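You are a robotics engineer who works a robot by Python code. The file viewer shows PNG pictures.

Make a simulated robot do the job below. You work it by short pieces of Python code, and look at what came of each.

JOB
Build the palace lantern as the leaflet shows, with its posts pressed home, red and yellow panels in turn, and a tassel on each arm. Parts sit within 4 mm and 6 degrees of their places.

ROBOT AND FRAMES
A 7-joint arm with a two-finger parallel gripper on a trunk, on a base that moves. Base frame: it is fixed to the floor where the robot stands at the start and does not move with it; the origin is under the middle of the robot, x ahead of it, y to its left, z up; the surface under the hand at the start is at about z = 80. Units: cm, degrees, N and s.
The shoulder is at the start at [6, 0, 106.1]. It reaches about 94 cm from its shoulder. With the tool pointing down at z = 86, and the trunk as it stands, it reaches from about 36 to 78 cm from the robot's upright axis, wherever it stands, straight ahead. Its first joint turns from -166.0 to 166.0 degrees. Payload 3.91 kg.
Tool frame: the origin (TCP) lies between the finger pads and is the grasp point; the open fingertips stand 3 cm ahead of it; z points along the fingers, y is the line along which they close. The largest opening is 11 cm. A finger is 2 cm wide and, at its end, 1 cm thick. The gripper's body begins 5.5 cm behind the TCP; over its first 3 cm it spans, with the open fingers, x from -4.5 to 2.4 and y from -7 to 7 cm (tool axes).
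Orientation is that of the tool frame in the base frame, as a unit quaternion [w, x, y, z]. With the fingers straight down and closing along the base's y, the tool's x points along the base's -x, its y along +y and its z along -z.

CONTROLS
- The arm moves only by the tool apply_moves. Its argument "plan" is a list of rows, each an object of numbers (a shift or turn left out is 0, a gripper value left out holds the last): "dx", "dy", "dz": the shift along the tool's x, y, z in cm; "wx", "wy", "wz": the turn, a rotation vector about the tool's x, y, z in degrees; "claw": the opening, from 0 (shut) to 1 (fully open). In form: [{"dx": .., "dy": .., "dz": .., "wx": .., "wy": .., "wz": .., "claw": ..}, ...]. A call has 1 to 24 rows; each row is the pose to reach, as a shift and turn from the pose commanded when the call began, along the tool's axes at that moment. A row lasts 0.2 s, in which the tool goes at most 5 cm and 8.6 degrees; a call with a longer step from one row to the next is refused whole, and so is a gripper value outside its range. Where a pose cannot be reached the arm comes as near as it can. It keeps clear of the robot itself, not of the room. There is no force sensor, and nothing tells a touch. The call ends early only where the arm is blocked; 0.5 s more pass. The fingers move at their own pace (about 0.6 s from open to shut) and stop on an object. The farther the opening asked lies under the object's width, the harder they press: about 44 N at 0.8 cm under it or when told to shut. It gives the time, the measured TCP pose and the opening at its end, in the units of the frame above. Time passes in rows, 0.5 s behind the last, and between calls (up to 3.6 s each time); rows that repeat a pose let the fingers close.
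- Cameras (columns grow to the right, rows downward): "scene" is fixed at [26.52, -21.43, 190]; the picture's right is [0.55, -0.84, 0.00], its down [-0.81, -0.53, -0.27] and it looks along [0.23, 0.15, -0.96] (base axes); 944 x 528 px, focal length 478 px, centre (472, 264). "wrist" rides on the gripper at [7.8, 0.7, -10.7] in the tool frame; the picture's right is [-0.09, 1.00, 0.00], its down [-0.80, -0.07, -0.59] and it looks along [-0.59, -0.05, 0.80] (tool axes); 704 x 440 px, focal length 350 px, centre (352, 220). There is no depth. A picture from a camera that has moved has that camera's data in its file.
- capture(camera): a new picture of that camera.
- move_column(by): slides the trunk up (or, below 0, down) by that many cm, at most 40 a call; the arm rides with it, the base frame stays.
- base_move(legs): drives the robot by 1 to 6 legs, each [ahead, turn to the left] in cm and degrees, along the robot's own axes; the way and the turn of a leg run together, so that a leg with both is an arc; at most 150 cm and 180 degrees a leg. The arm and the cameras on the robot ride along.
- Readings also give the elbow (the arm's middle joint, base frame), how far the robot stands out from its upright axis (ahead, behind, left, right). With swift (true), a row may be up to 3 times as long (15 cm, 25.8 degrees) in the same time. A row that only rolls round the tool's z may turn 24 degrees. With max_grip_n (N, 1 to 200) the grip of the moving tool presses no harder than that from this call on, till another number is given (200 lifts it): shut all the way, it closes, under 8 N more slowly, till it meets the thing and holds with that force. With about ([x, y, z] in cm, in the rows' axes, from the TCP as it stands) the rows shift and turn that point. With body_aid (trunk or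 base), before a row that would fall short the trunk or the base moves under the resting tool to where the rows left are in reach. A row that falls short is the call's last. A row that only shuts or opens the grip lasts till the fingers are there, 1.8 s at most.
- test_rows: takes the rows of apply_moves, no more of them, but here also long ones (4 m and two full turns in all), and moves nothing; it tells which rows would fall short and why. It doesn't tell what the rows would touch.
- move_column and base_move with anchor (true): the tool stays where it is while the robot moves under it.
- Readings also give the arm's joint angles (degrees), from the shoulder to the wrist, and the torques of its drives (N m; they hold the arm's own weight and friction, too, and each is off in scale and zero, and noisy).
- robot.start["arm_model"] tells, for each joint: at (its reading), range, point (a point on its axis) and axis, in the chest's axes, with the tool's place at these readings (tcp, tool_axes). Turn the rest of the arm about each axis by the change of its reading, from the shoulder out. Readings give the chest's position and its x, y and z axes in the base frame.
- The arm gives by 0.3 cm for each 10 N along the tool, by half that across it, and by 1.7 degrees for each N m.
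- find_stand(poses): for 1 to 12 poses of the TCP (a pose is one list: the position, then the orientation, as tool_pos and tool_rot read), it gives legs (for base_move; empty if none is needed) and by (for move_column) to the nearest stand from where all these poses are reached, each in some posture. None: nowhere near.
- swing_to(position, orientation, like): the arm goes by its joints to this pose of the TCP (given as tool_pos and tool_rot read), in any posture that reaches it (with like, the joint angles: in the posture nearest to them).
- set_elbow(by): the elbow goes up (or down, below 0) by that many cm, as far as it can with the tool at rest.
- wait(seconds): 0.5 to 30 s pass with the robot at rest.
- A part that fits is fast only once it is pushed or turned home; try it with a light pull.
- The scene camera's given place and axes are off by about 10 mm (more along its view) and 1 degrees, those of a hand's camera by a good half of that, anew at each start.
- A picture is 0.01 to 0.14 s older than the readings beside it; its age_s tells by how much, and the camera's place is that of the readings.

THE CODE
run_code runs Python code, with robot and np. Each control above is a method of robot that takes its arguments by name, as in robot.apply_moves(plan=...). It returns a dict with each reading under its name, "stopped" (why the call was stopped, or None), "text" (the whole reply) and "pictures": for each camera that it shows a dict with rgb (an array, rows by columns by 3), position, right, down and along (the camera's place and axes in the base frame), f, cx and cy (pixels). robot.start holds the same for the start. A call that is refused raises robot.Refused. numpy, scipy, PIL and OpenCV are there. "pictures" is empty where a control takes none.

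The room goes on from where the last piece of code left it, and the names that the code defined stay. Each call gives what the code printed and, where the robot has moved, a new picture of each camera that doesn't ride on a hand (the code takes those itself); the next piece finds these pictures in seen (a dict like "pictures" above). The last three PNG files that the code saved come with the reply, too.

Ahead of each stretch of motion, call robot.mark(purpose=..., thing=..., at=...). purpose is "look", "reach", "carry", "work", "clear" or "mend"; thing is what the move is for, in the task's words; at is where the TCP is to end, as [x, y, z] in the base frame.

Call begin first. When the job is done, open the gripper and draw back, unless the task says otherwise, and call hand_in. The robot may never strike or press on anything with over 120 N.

Request:
begin()

```text
The code runs in /workdir/runs/start0.
time_s: 0.0
tool_pos: [26.06, -23.49, 113.47]
tool_rot: [0.0, 0.0, 1.0, 0.0]
opening: 10.98
joint angles: [15.8, -11.5, -29.1, 123.0, -6.1, 67.3, -42.1]
joint torques: [-0.35, -6.7, 1.0, -9.67, -0.03, 0.03, 0.01]
elbow: [1.45, -0.68, 144.11]
trunk travel left (down, up): [-50.6, 10.4]
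robot x, y, heading: [0.11, 0.03, 0.0]
stands out: [31.6, 25.0, 25.8, 30.5]
chest position: [-0.12, -0.07, 106.15]
chest axes: [[1.0, 0.0, 0.0], [0.0, 1.0, 0.0], [0.0, 0.0, 1.0]]
at 0 s; pictures: scene
```

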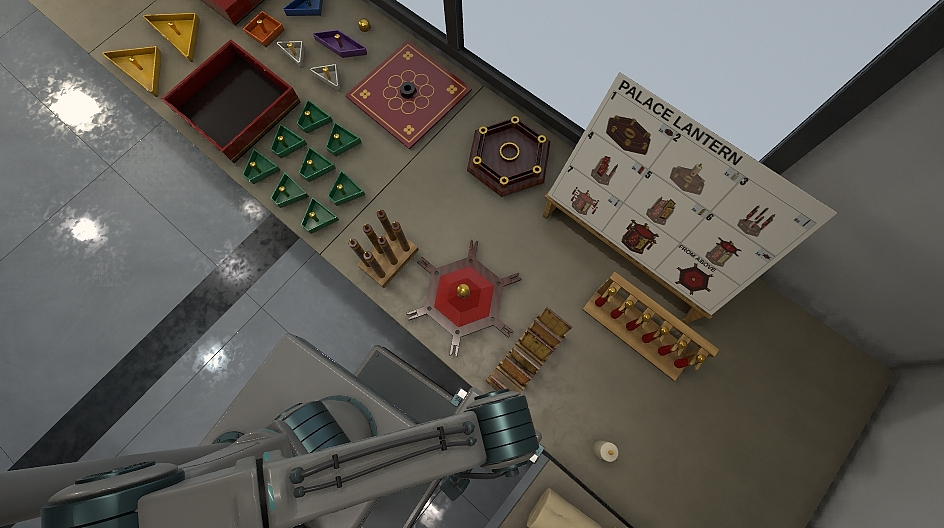

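```python
from PIL import Image
import numpy as np, cv2
print(robot.start.keys())
print(robot.start['arm_model'])
p=robot.start['pictures']['scene']
print({k:v for k,v in p.items() if k!='rgb'})
s0=p
im=Image.fromarray(p['rgb'])
im.crop((530,60,850,330)).resize((1600,1350),Image.LANCZOS).save('leaf.png')
im.crop((330,100,740,480)).resize((1640,1520),Image.LANCZOS).save('parts.png')
w=robot.capture(camera='wrist')
print(w.keys())
w=w['pictures']['wrist']
print({k:v for k,v in w.items() if k!='rgb'})
Image.fromarray(w['rgb']).resize((1408,880),Image.LANCZOS).save('w.png')
```

```text
dict_keys(['stopped', 'text', 'time_s', 'tool_pos', 'tool_rot', 'opening', 'joint angles', 'joint torques', 'elbow', 'trunk travel left (down, up)', 'robot x, y, heading', 'stands out', 'chest position', 'chest axes', 'pictures', 'arm_model'])
{'at': [15.82, -11.54, -29.08, 122.96, -6.05, 67.27, -42.06], 'range': [[-164.0, 164.0], [-84.0, 118.0], [-147.0, 147.0], [2.0, 147.0], [-164.0, 164.0], [-115.0, 115.0], [-172.0, 172.0]], 'point': [[6.0, 0.0, -15.99], [6.0, 0.0, 0.01], [3.81, 0.62, 11.18], [1.3, -0.58, 37.9], [9.78, -8.77, 37.04], [26.08, -23.47, 27.84], [26.08, -23.47, 20.84]], 'axis': [[0.0, 0.0, -1.0], [0.2726, 0.9621, 0.0], [-0.1925, 0.0545, 0.9798], [0.6964, 0.711, 0.0973], [0.6848, -0.6179, -0.3864], [0.6699, 0.7424, 0.0001], [0.0, 0.0001, -1.0]], 'slides': [False, False, False, False, False, False, False], 'tcp': [26.08, -23.47, 7.34], 'tool_axes': [[-1.0, -0.0001, 0.0], [-0.0001, 1.0, 0.0001], [0.0, 0.0001, -1.0]]}
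{'position': array([ 26.52, -21.43, 190.  ]), 'right': array([ 0.5476, -0.8367,  0.    ]), 'down': array([-0.805 , -0.5268, -0.2729]), 'along': array([ 0.2283,  0.1494, -0.962 ]), 'f': 478.5, 'cx': 472.0, 'cy': 264.0, 'age_s': 0.094}
dict_keys(['stopped', 'text', 'taken', 'pictures'])
{'position': array([ 18.31, -22.82, 124.15]), 'right': array([0.0883, 0.9961, 0.0013]), 'down': array([ 0.8009, -0.0718,  0.5944]), 'along': array([ 0.5922, -0.0515, -0.8041]), 'f': 349.5, 'cx': 352.0, 'cy': 220.0, 'age_s': 0.038}
at 0 s; pictures: leaf.png, parts.png, w.png
```

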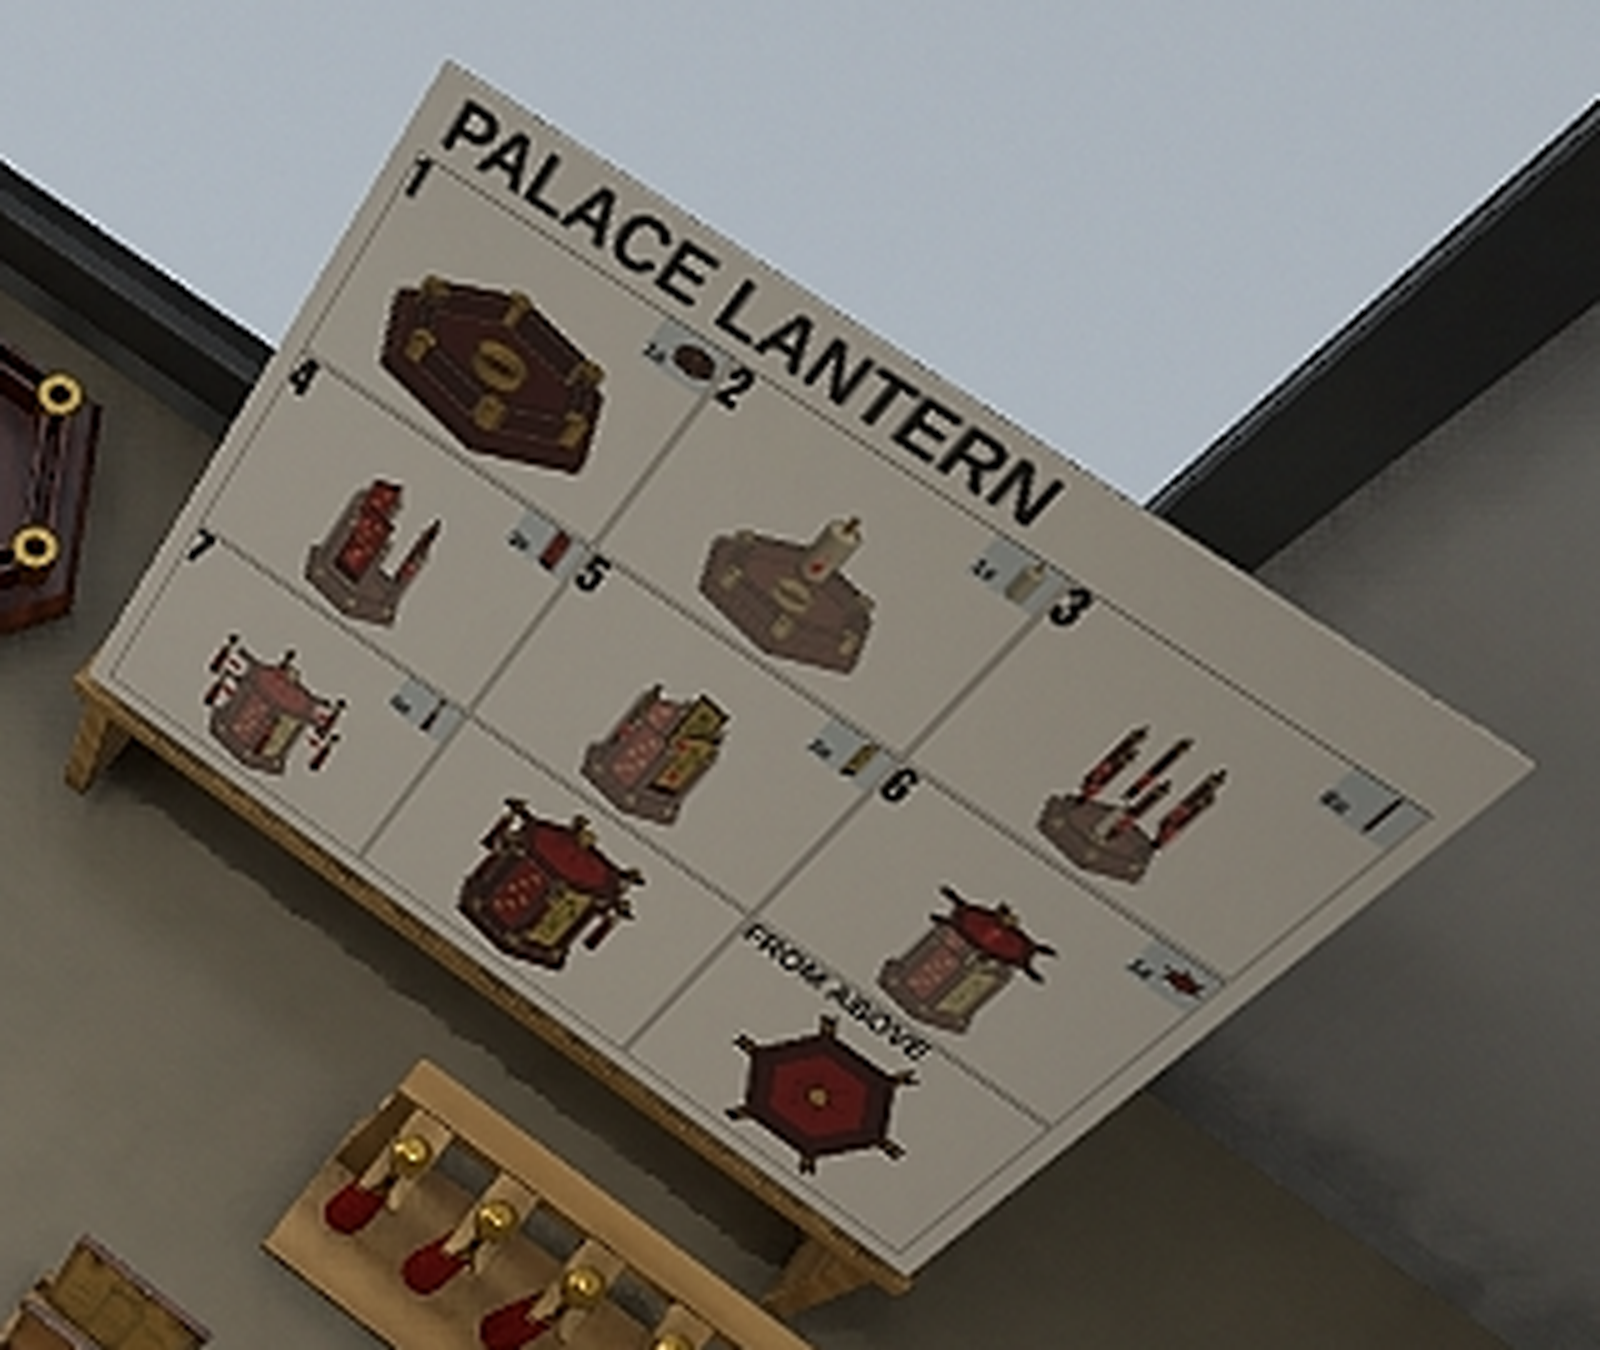

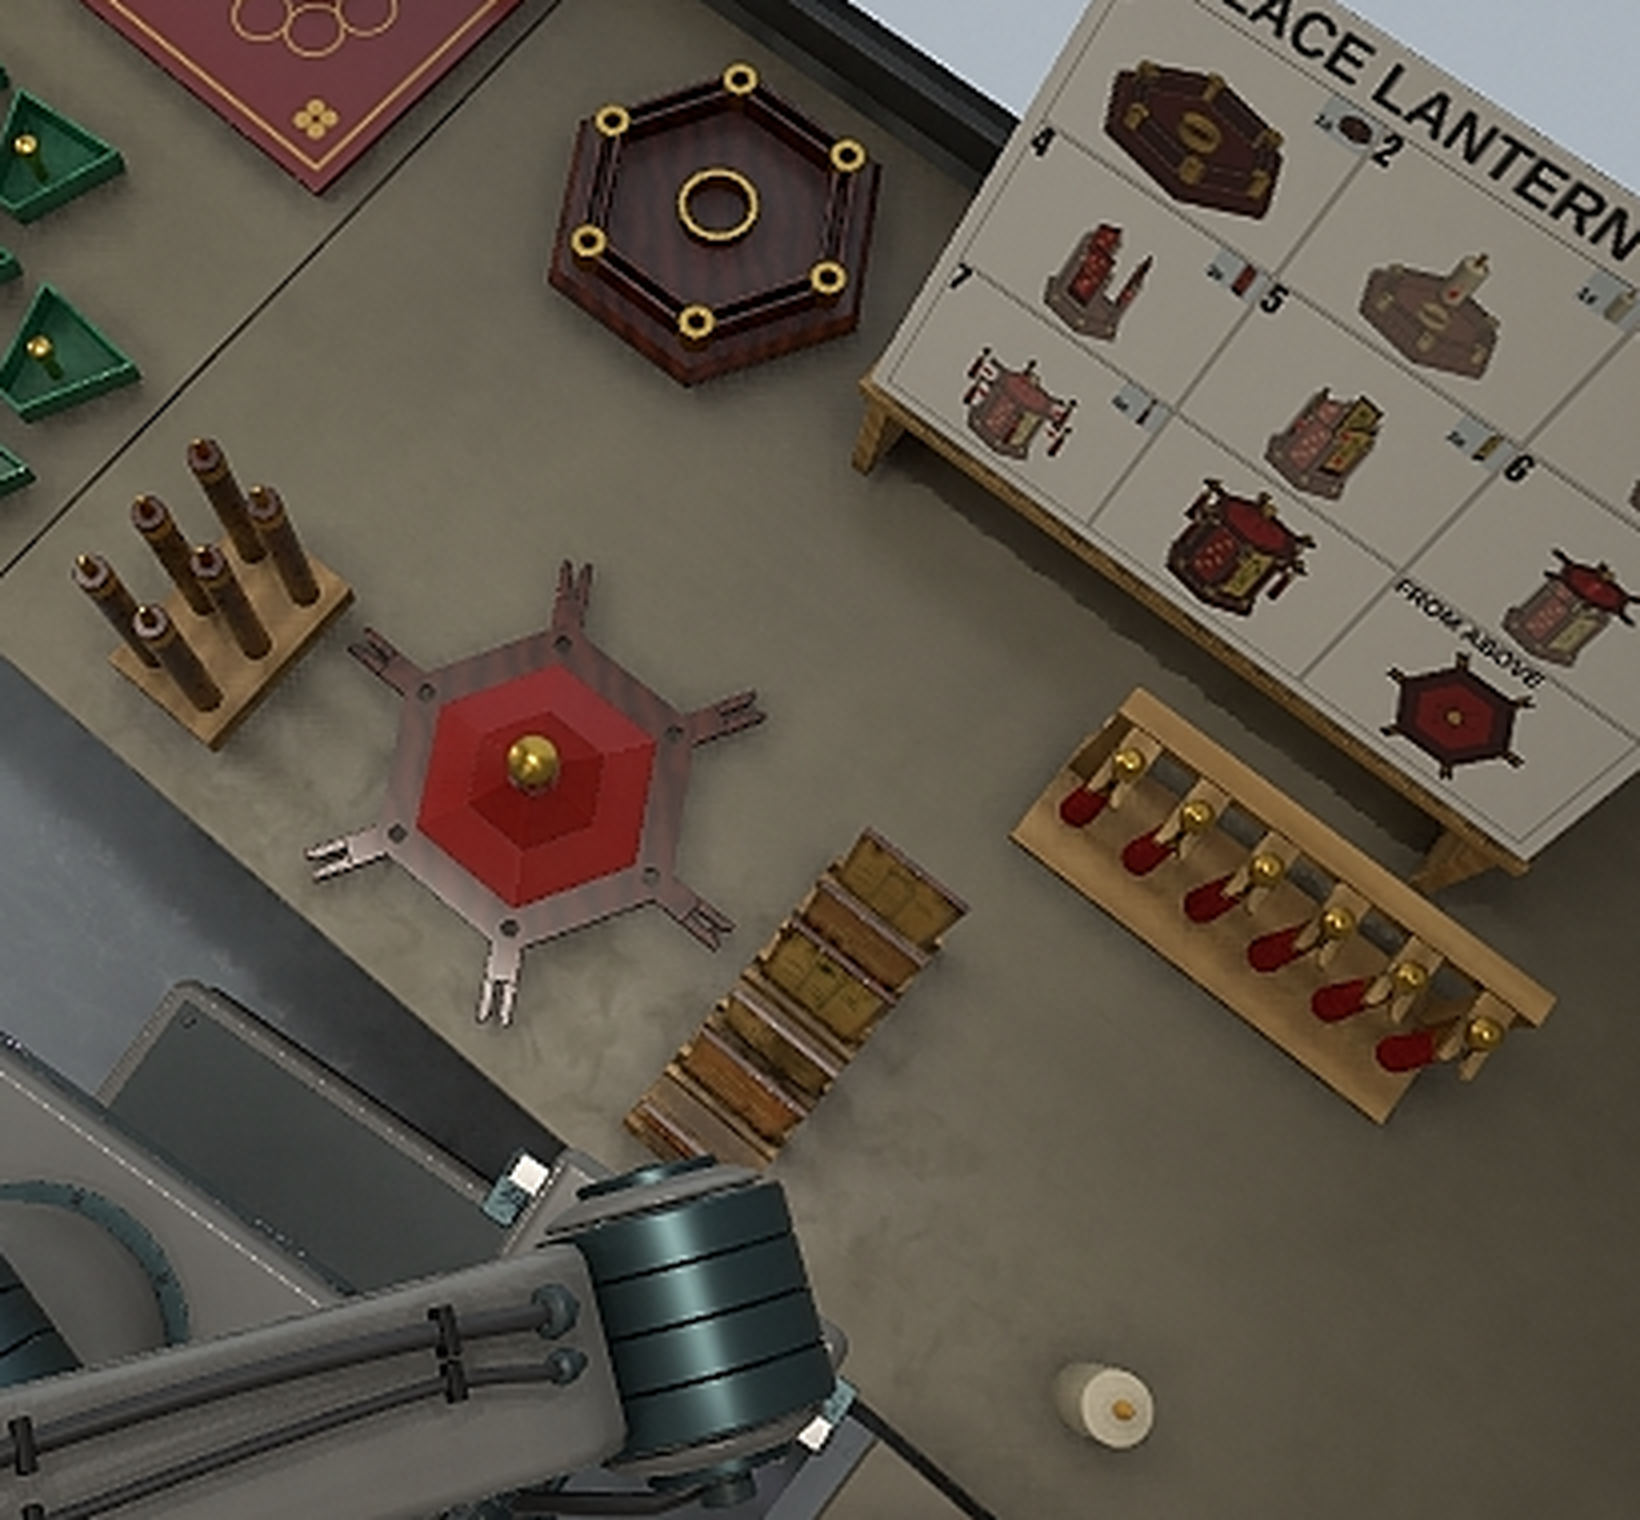

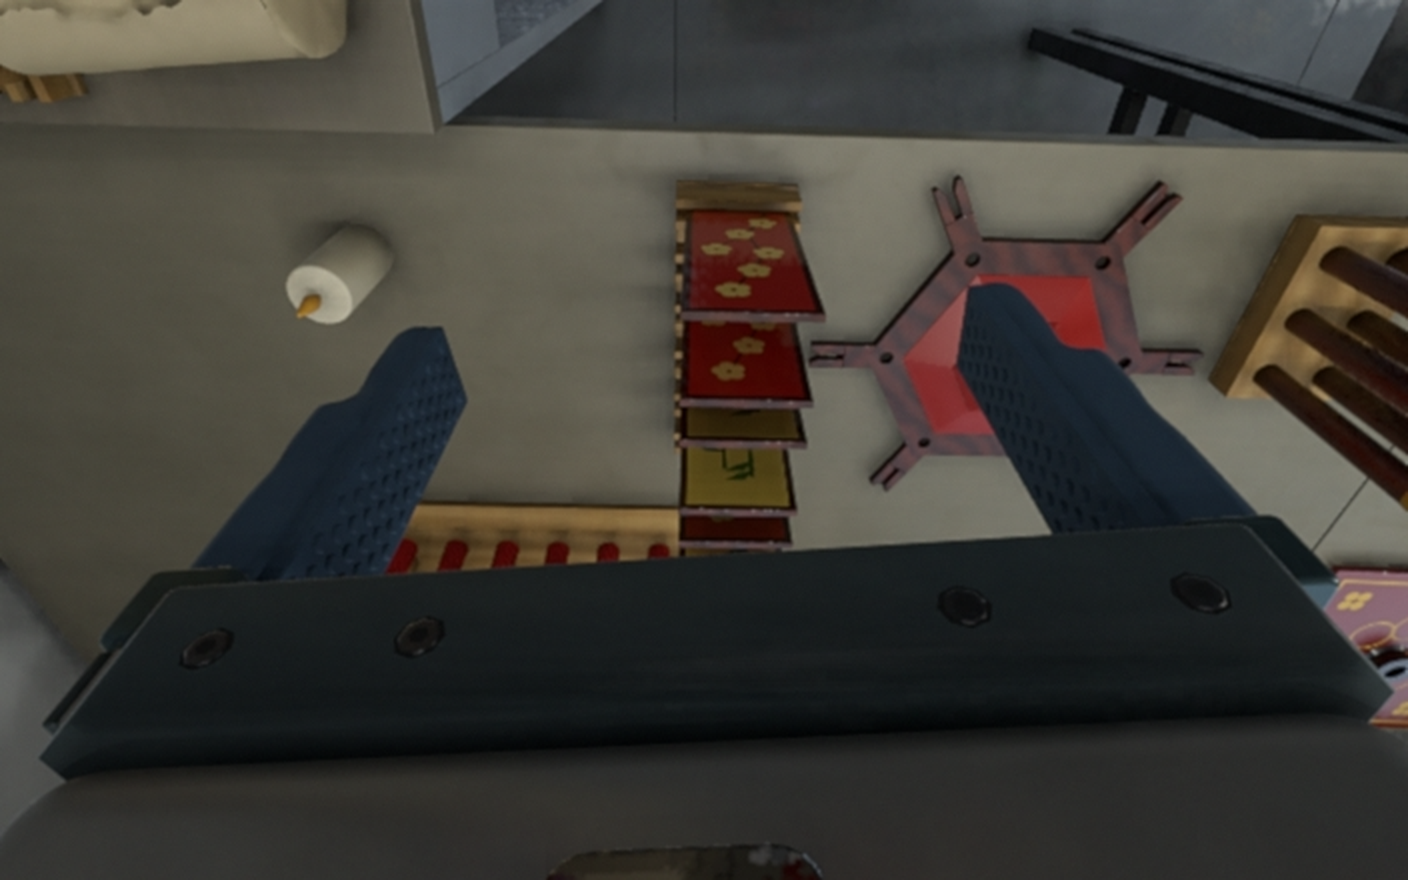

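```python
from scipy.spatial.transform import Rotation as Rot
from PIL import ImageDraw
def ray(c,u,v):
    d=np.array(c['along'])+np.array(c['right'])*(u-c['cx'])/c['f']+np.array(c['down'])*(v-c['cy'])/c['f']
    return d/np.linalg.norm(d)
def onz(c,u,v,z):
    d=ray(c,u,v); o=np.array(c['position']); return o+d*(z-o[2])/d[2]
def proj(c,P):
    P=np.asarray(P,float)-np.array(c['position'])
    z=P@np.array(c['along'])
    return np.stack([c['cx']+c['f']*(P@np.array(c['right']))/z,c['cy']+c['f']*(P@np.array(c['down']))/z],-1)
def ortho(c,z,x0,x1,y0,y1,s=15,grid=5):
    # up = +x, left=+y
    H=int((x1-x0)*s);W=int((y1-y0)*s)
    X,Y=np.meshgrid(x1-(np.arange(H)+.5)/s,y1-(np.arange(W)+.5)/s,indexing='ij')
    uv=proj(c,np.stack([X,Y,np.full_like(X,z)],-1)).astype(np.float32)-0.5
    im=Image.fromarray(cv2.remap(c['rgb'],uv[...,0],uv[...,1],cv2.INTER_CUBIC))
    d=ImageDraw.Draw(im)
    if grid:
        for x in np.arange(np.ceil(x0/grid)*grid,x1,grid):
            d.line([(0,(x1-x)*s),(12,(x1-x)*s)],fill='cyan'); d.text((14,(x1-x)*s-5),'%g'%x,fill='cyan')
            for y in np.arange(np.ceil(y0/grid)*grid,y1,grid):
                d.ellipse([(y1-y)*s-1,(x1-x)*s-1,(y1-y)*s+1,(x1-x)*s+1],fill='cyan')
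        for y in np.arange(np.ceil(y0/grid)*grid,y1,grid):
            d.line([((y1-y)*s,0),((y1-y)*s,12)],fill='cyan'); d.text(((y1-y)*s-8,14),'%g'%y,fill='cyan')
    return im
def crop(c,u0,v0,u1,v1,s=6,grid=10,gain=1.0,name=None):
    a=np.clip(255*(c['rgb']/255.)**(1/gain),0,255).astype(np.uint8)
    im=Image.fromarray(a).crop((u0,v0,u1,v1)).resize(((u1-u0)*s,(v1-v0)*s),Image.BICUBIC)
    d=ImageDraw.Draw(im)
    if grid:
        for u in range(int(np.ceil(u0/grid)*grid),u1,grid):
            d.line([((u-u0)*s,0),((u-u0)*s,8)],fill='cyan'); d.text(((u-u0)*s-8,9),str(u),fill='cyan')
        for v in range(int(np.ceil(v0/grid)*grid),v1,grid):
            d.line([(0,(v-v0)*s),(8,(v-v0)*s)],fill='cyan'); d.text((9,(v-v0)*s-5),str(v),fill='cyan')
    if name: im.save(name)
    return im
w0=w
ortho(s0,80,20,110,-80,30,14).save('o.png')
# rectify leaflet
src=np.float32([[619.5,72],[837,212.5],[711,315],[548,195]])
M=cv2.getPerspectiveTransform(src,np.float32([[0,0],[1500,0],[1500,1150],[0,1150]]))
Image.fromarray(cv2.warpPerspective(s0['rgb'],M,(1500,1150),flags=cv2.INTER_CUBIC)).save('leaf.png')
ortho(w0,80,25,75,-60,10,20).save('ow.png')
```

```text
at 0 s; pictures: o.png, leaf.png, ow.png
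```

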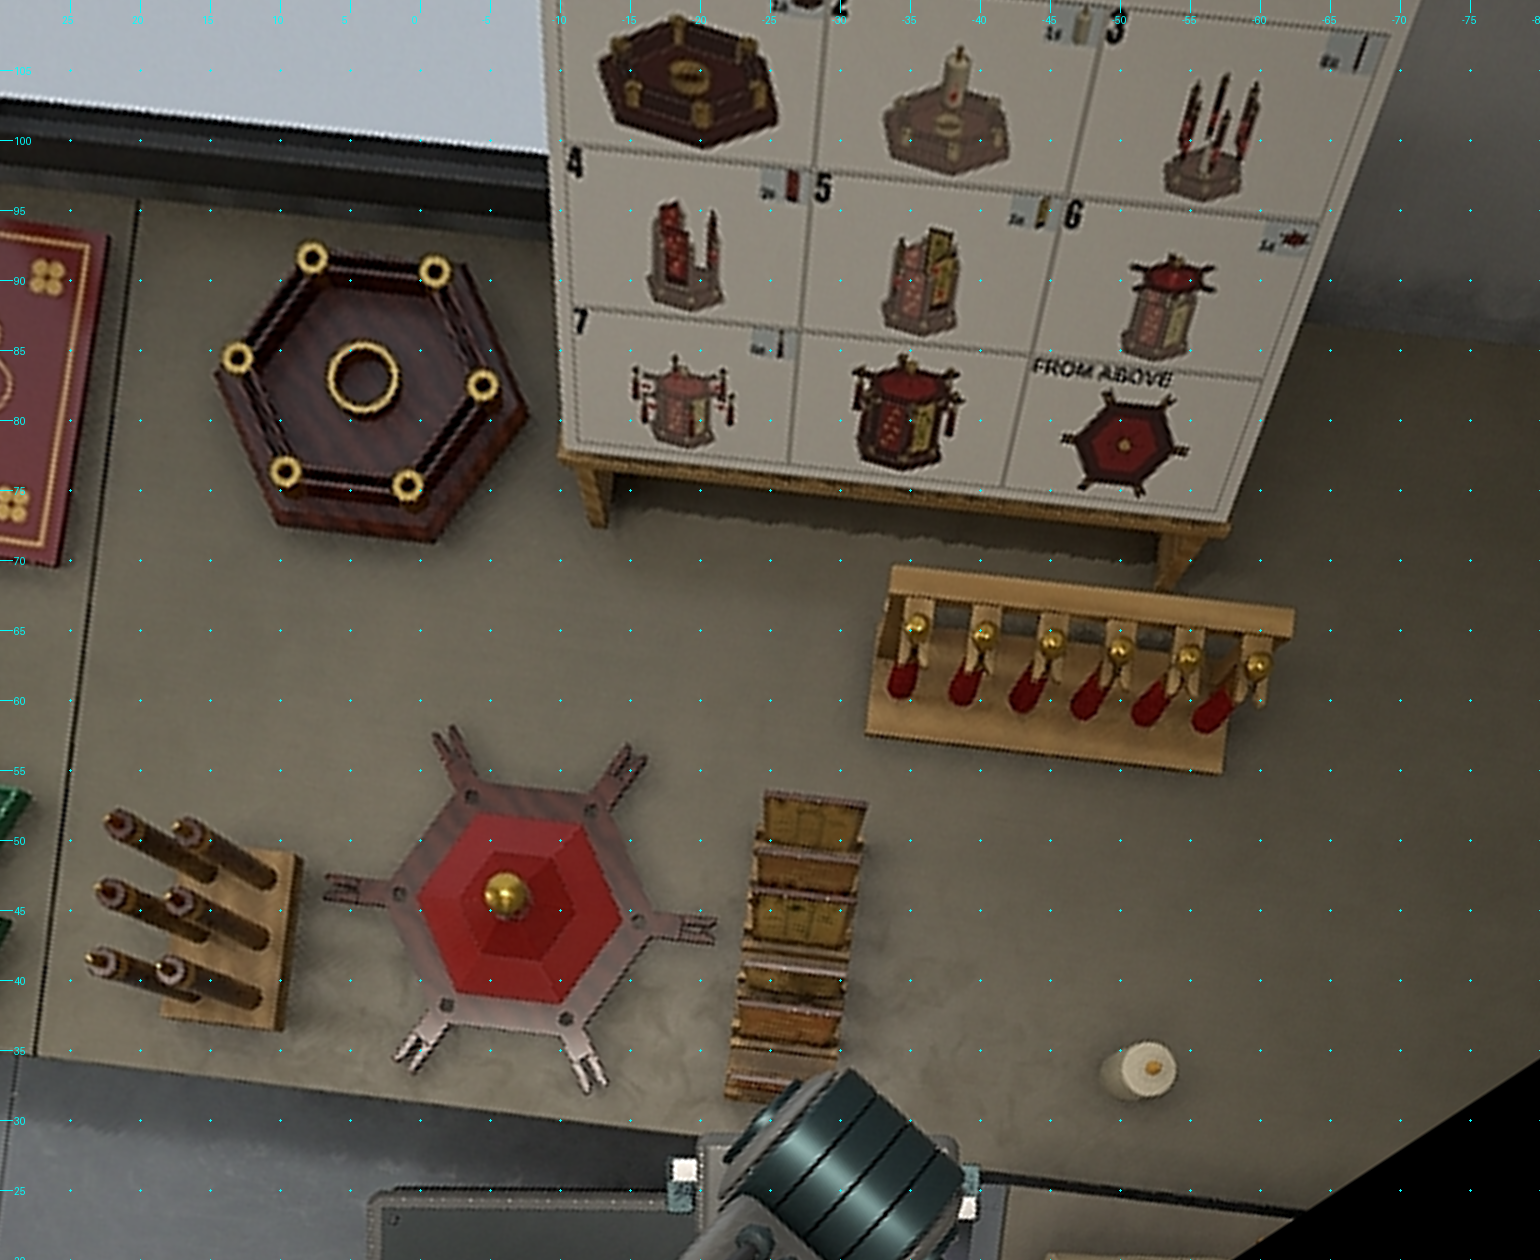

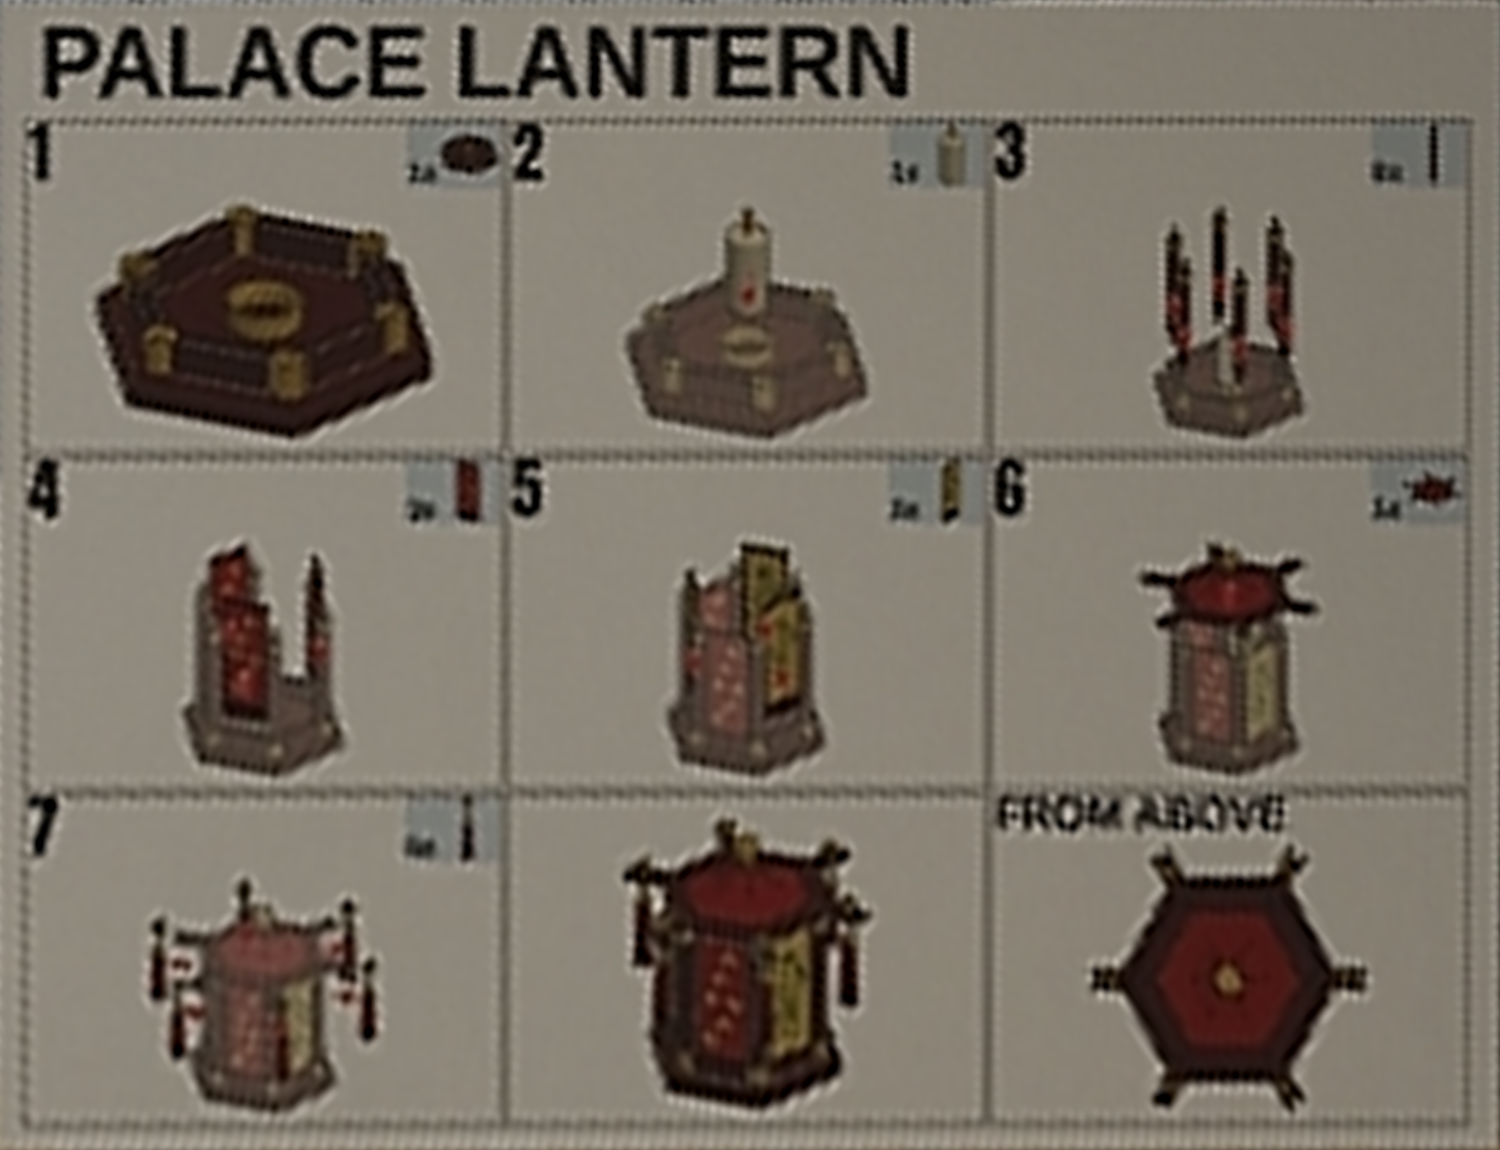

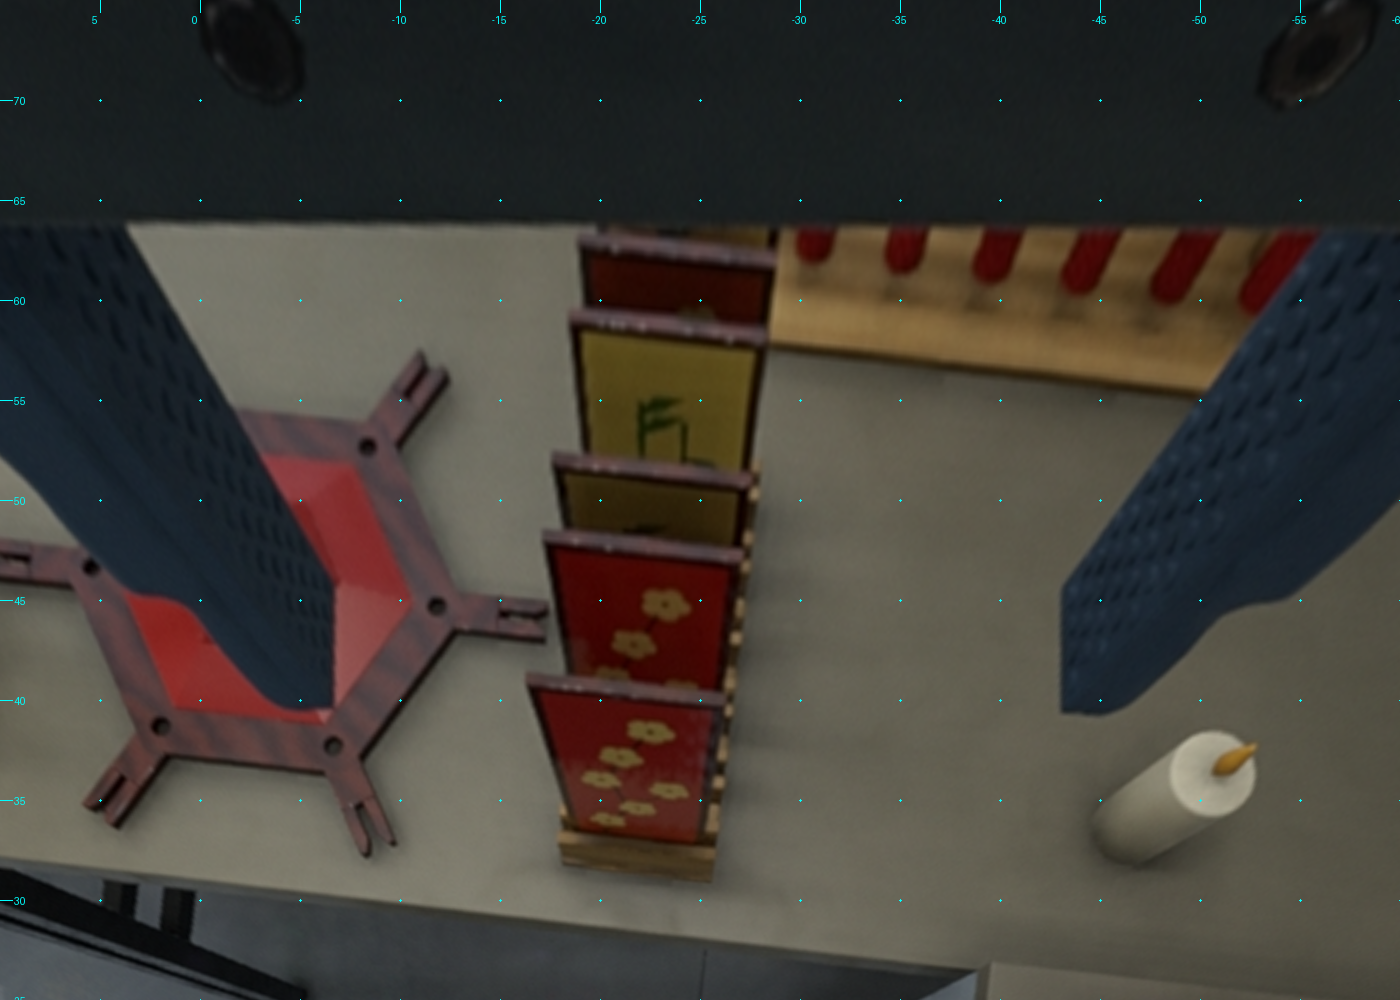

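```python
crop(s0,455,105,565,205,12,10,1.4,'a.png')
crop(s0,340,200,530,365,8,10,1.3,'b.png')
crop(s0,575,260,730,390,10,10,1.4,'c.png')
```

```text
at 0 s; pictures: a.png, b.png, c.png
```

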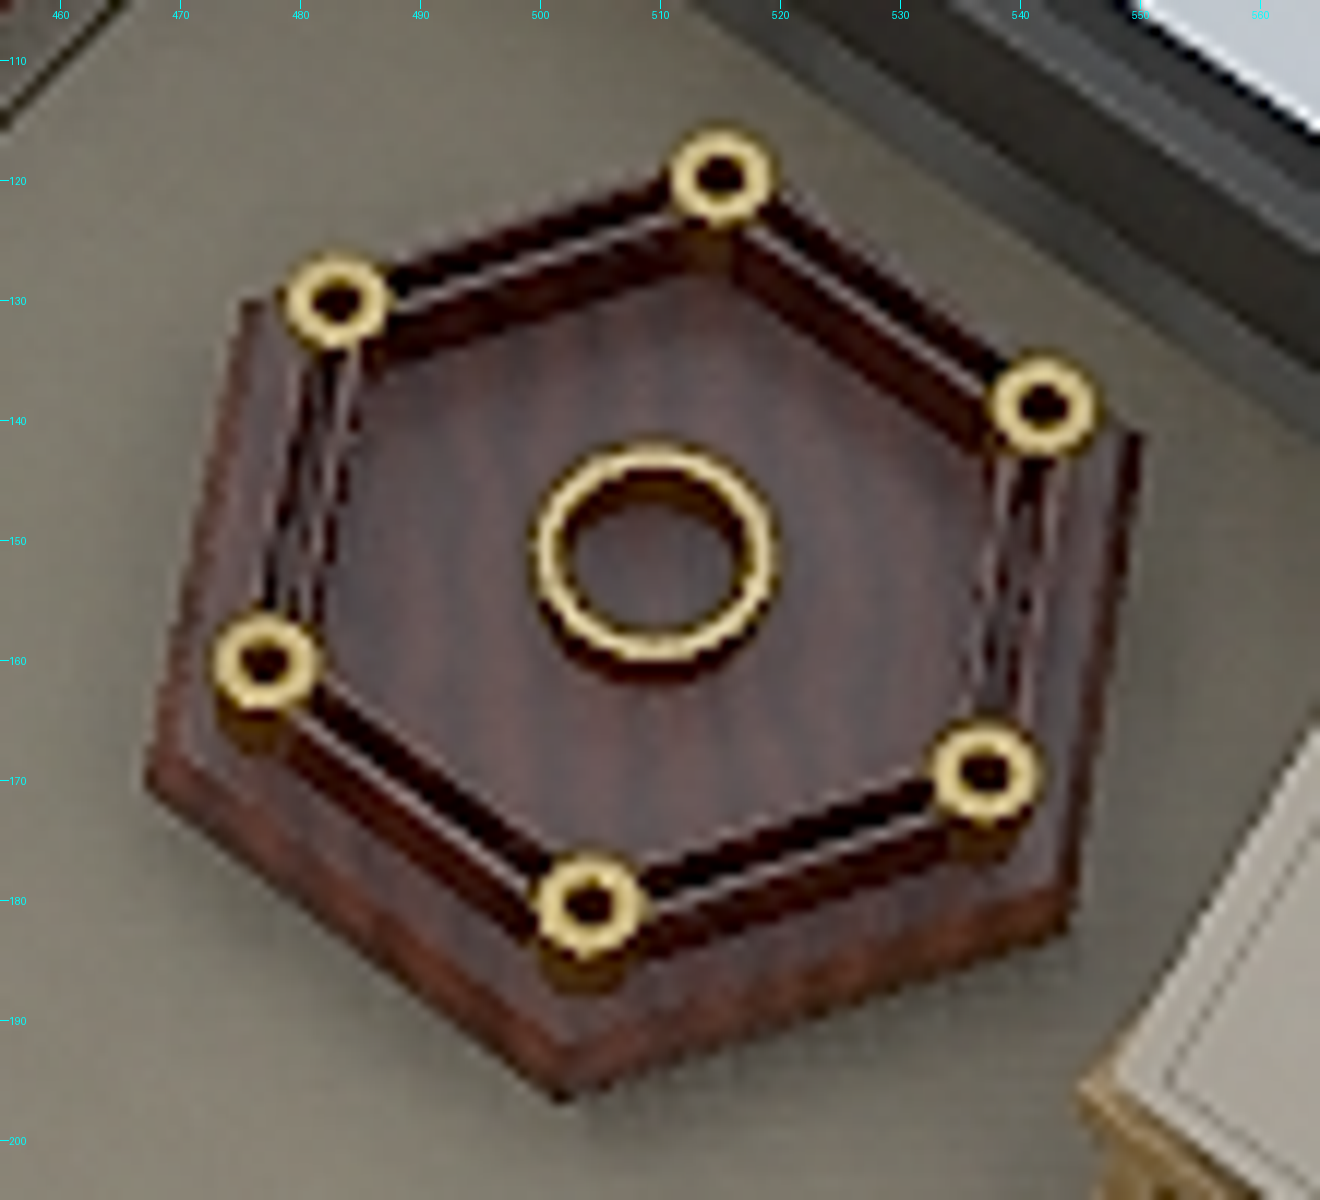

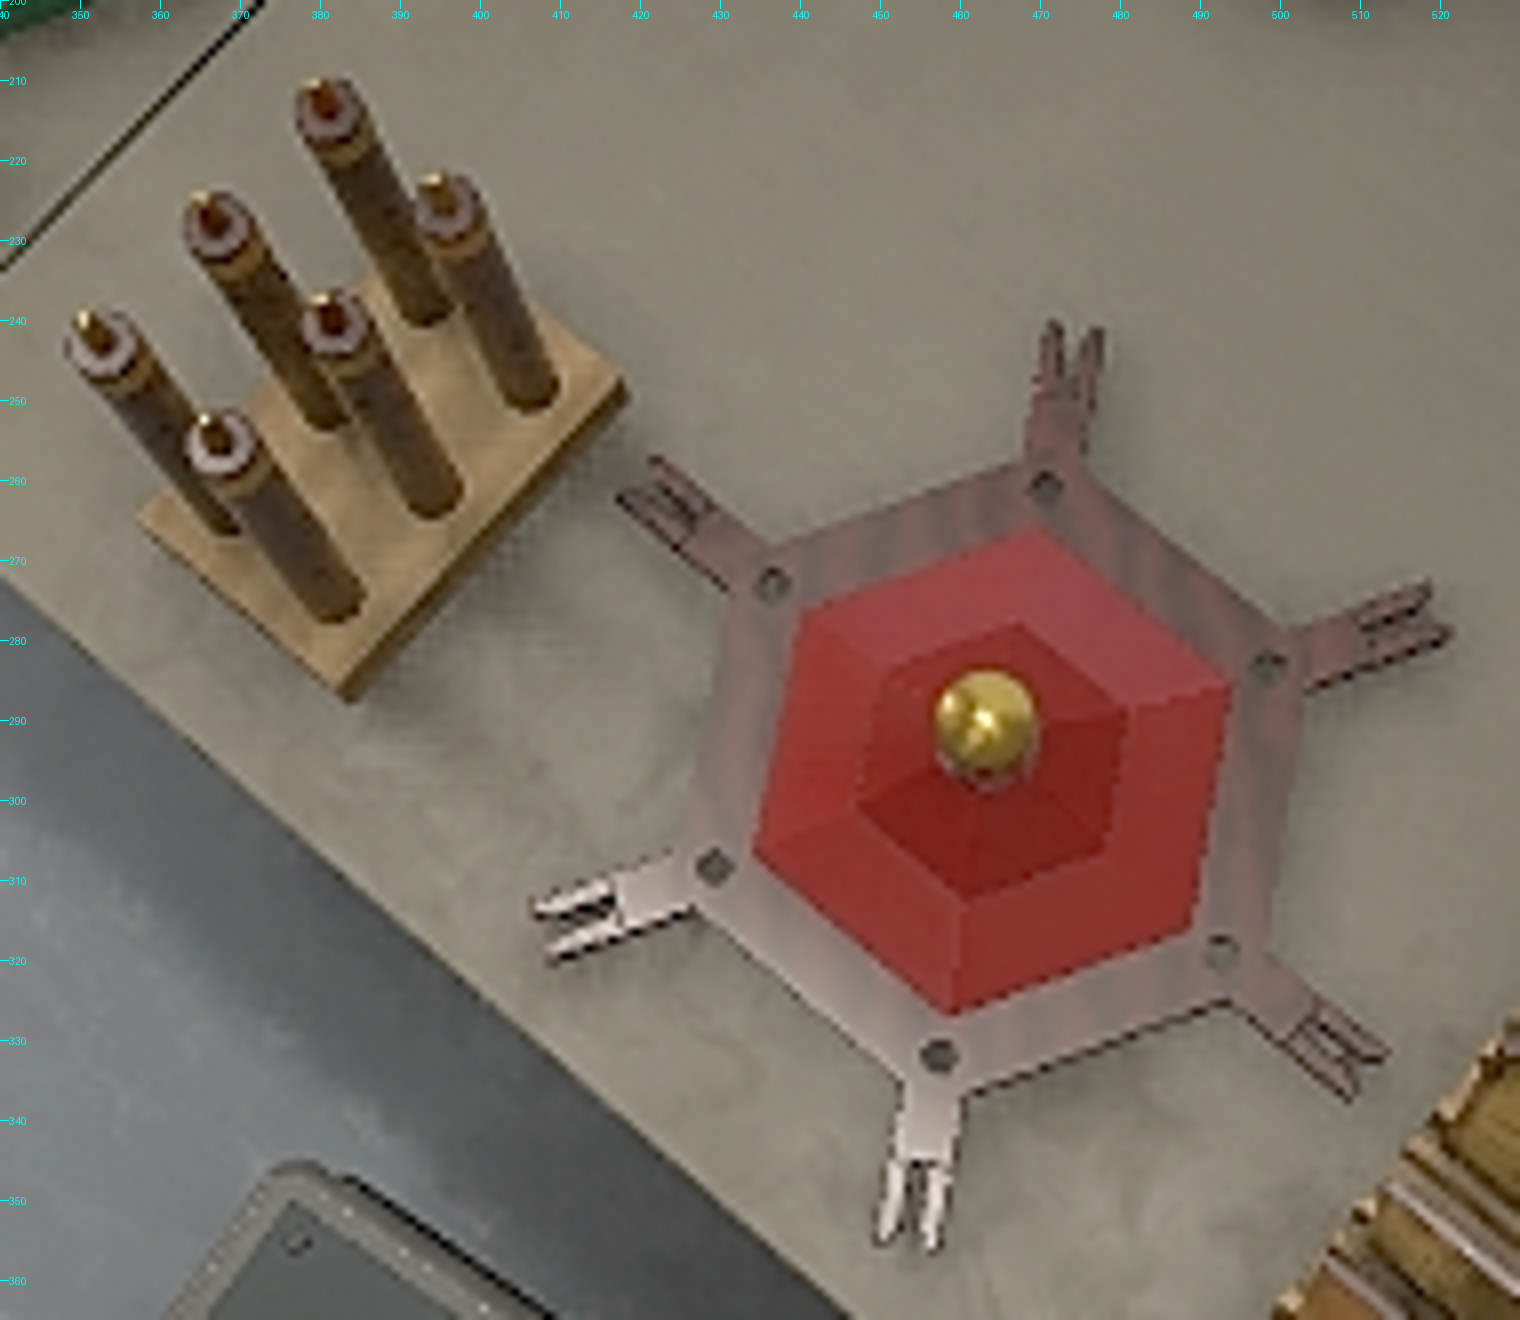

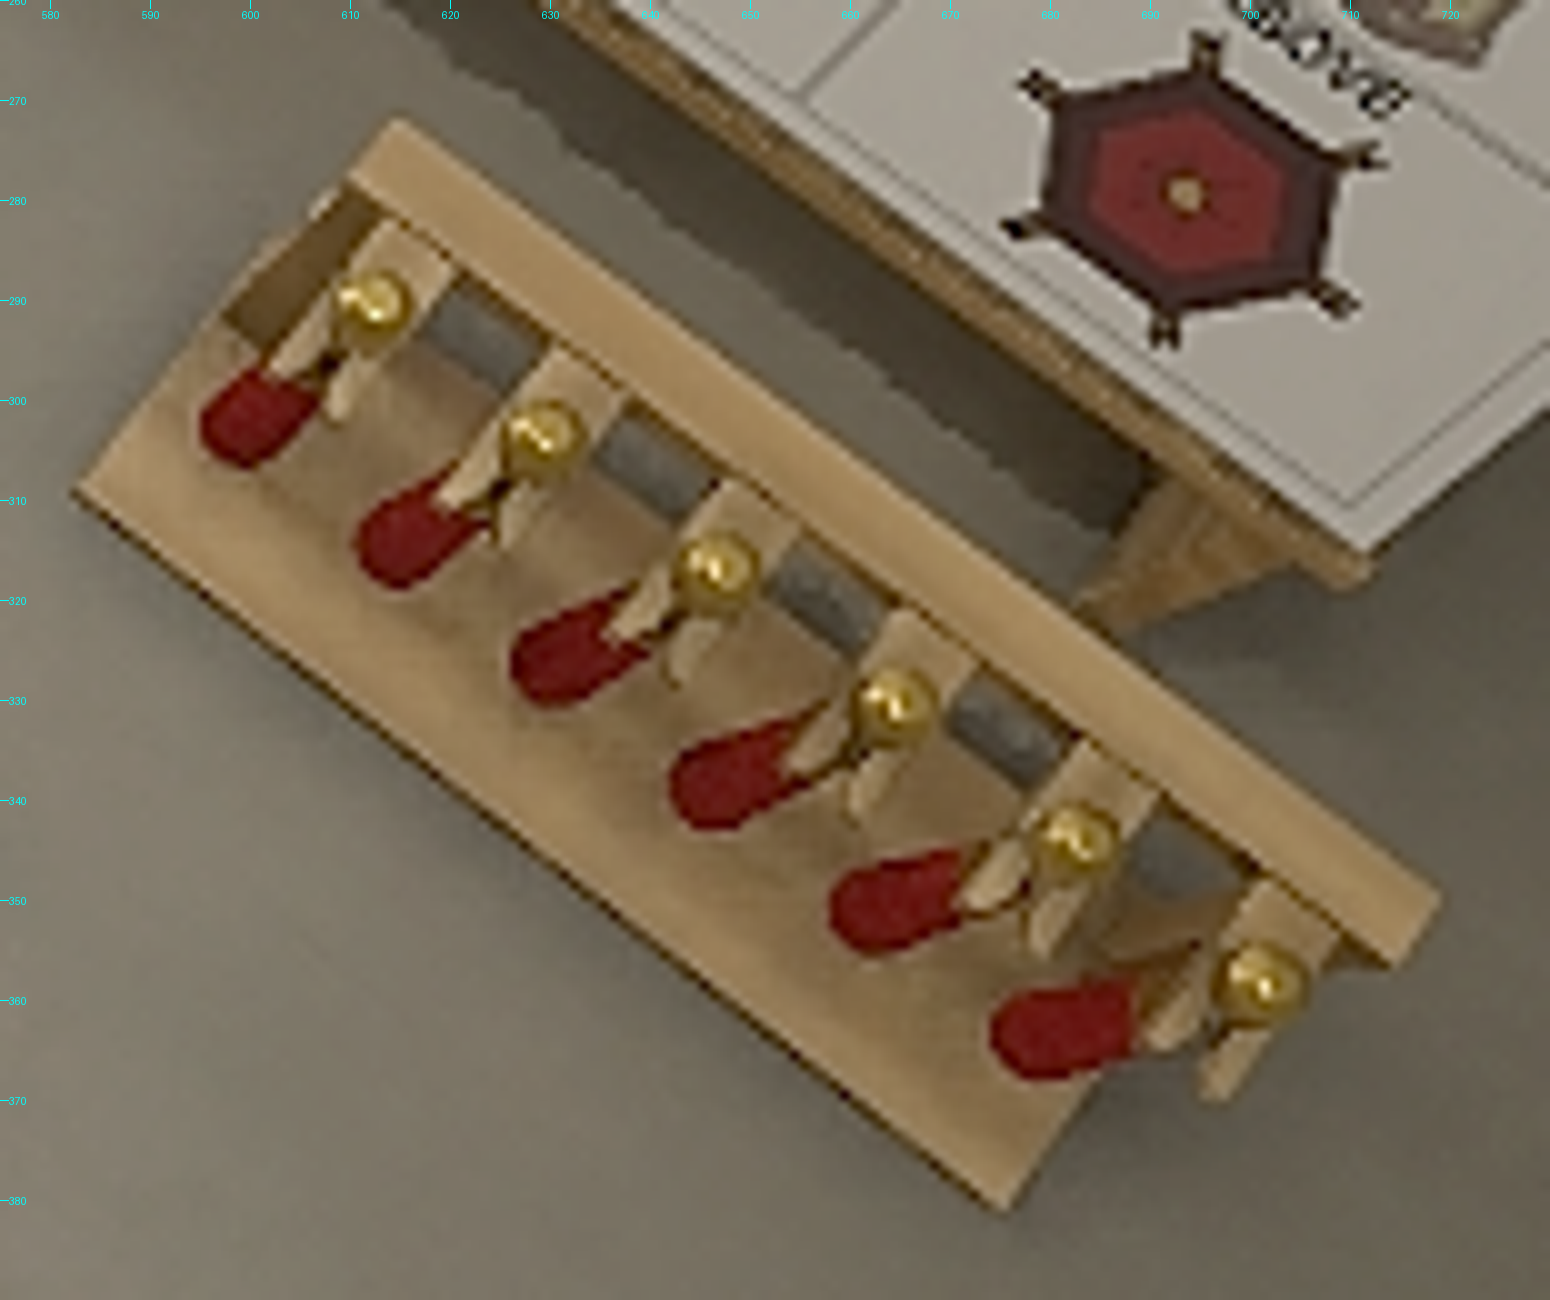

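```python
crop(w0,390,70,704,260,5,10,1.4,'a.png')
crop(w0,130,100,270,260,9,10,1.6,'b.png')
crop(w0,320,80,430,290,7,10,1.4,'c.png')
```

```text
at 0 s; pictures: a.png, b.png, c.png
```

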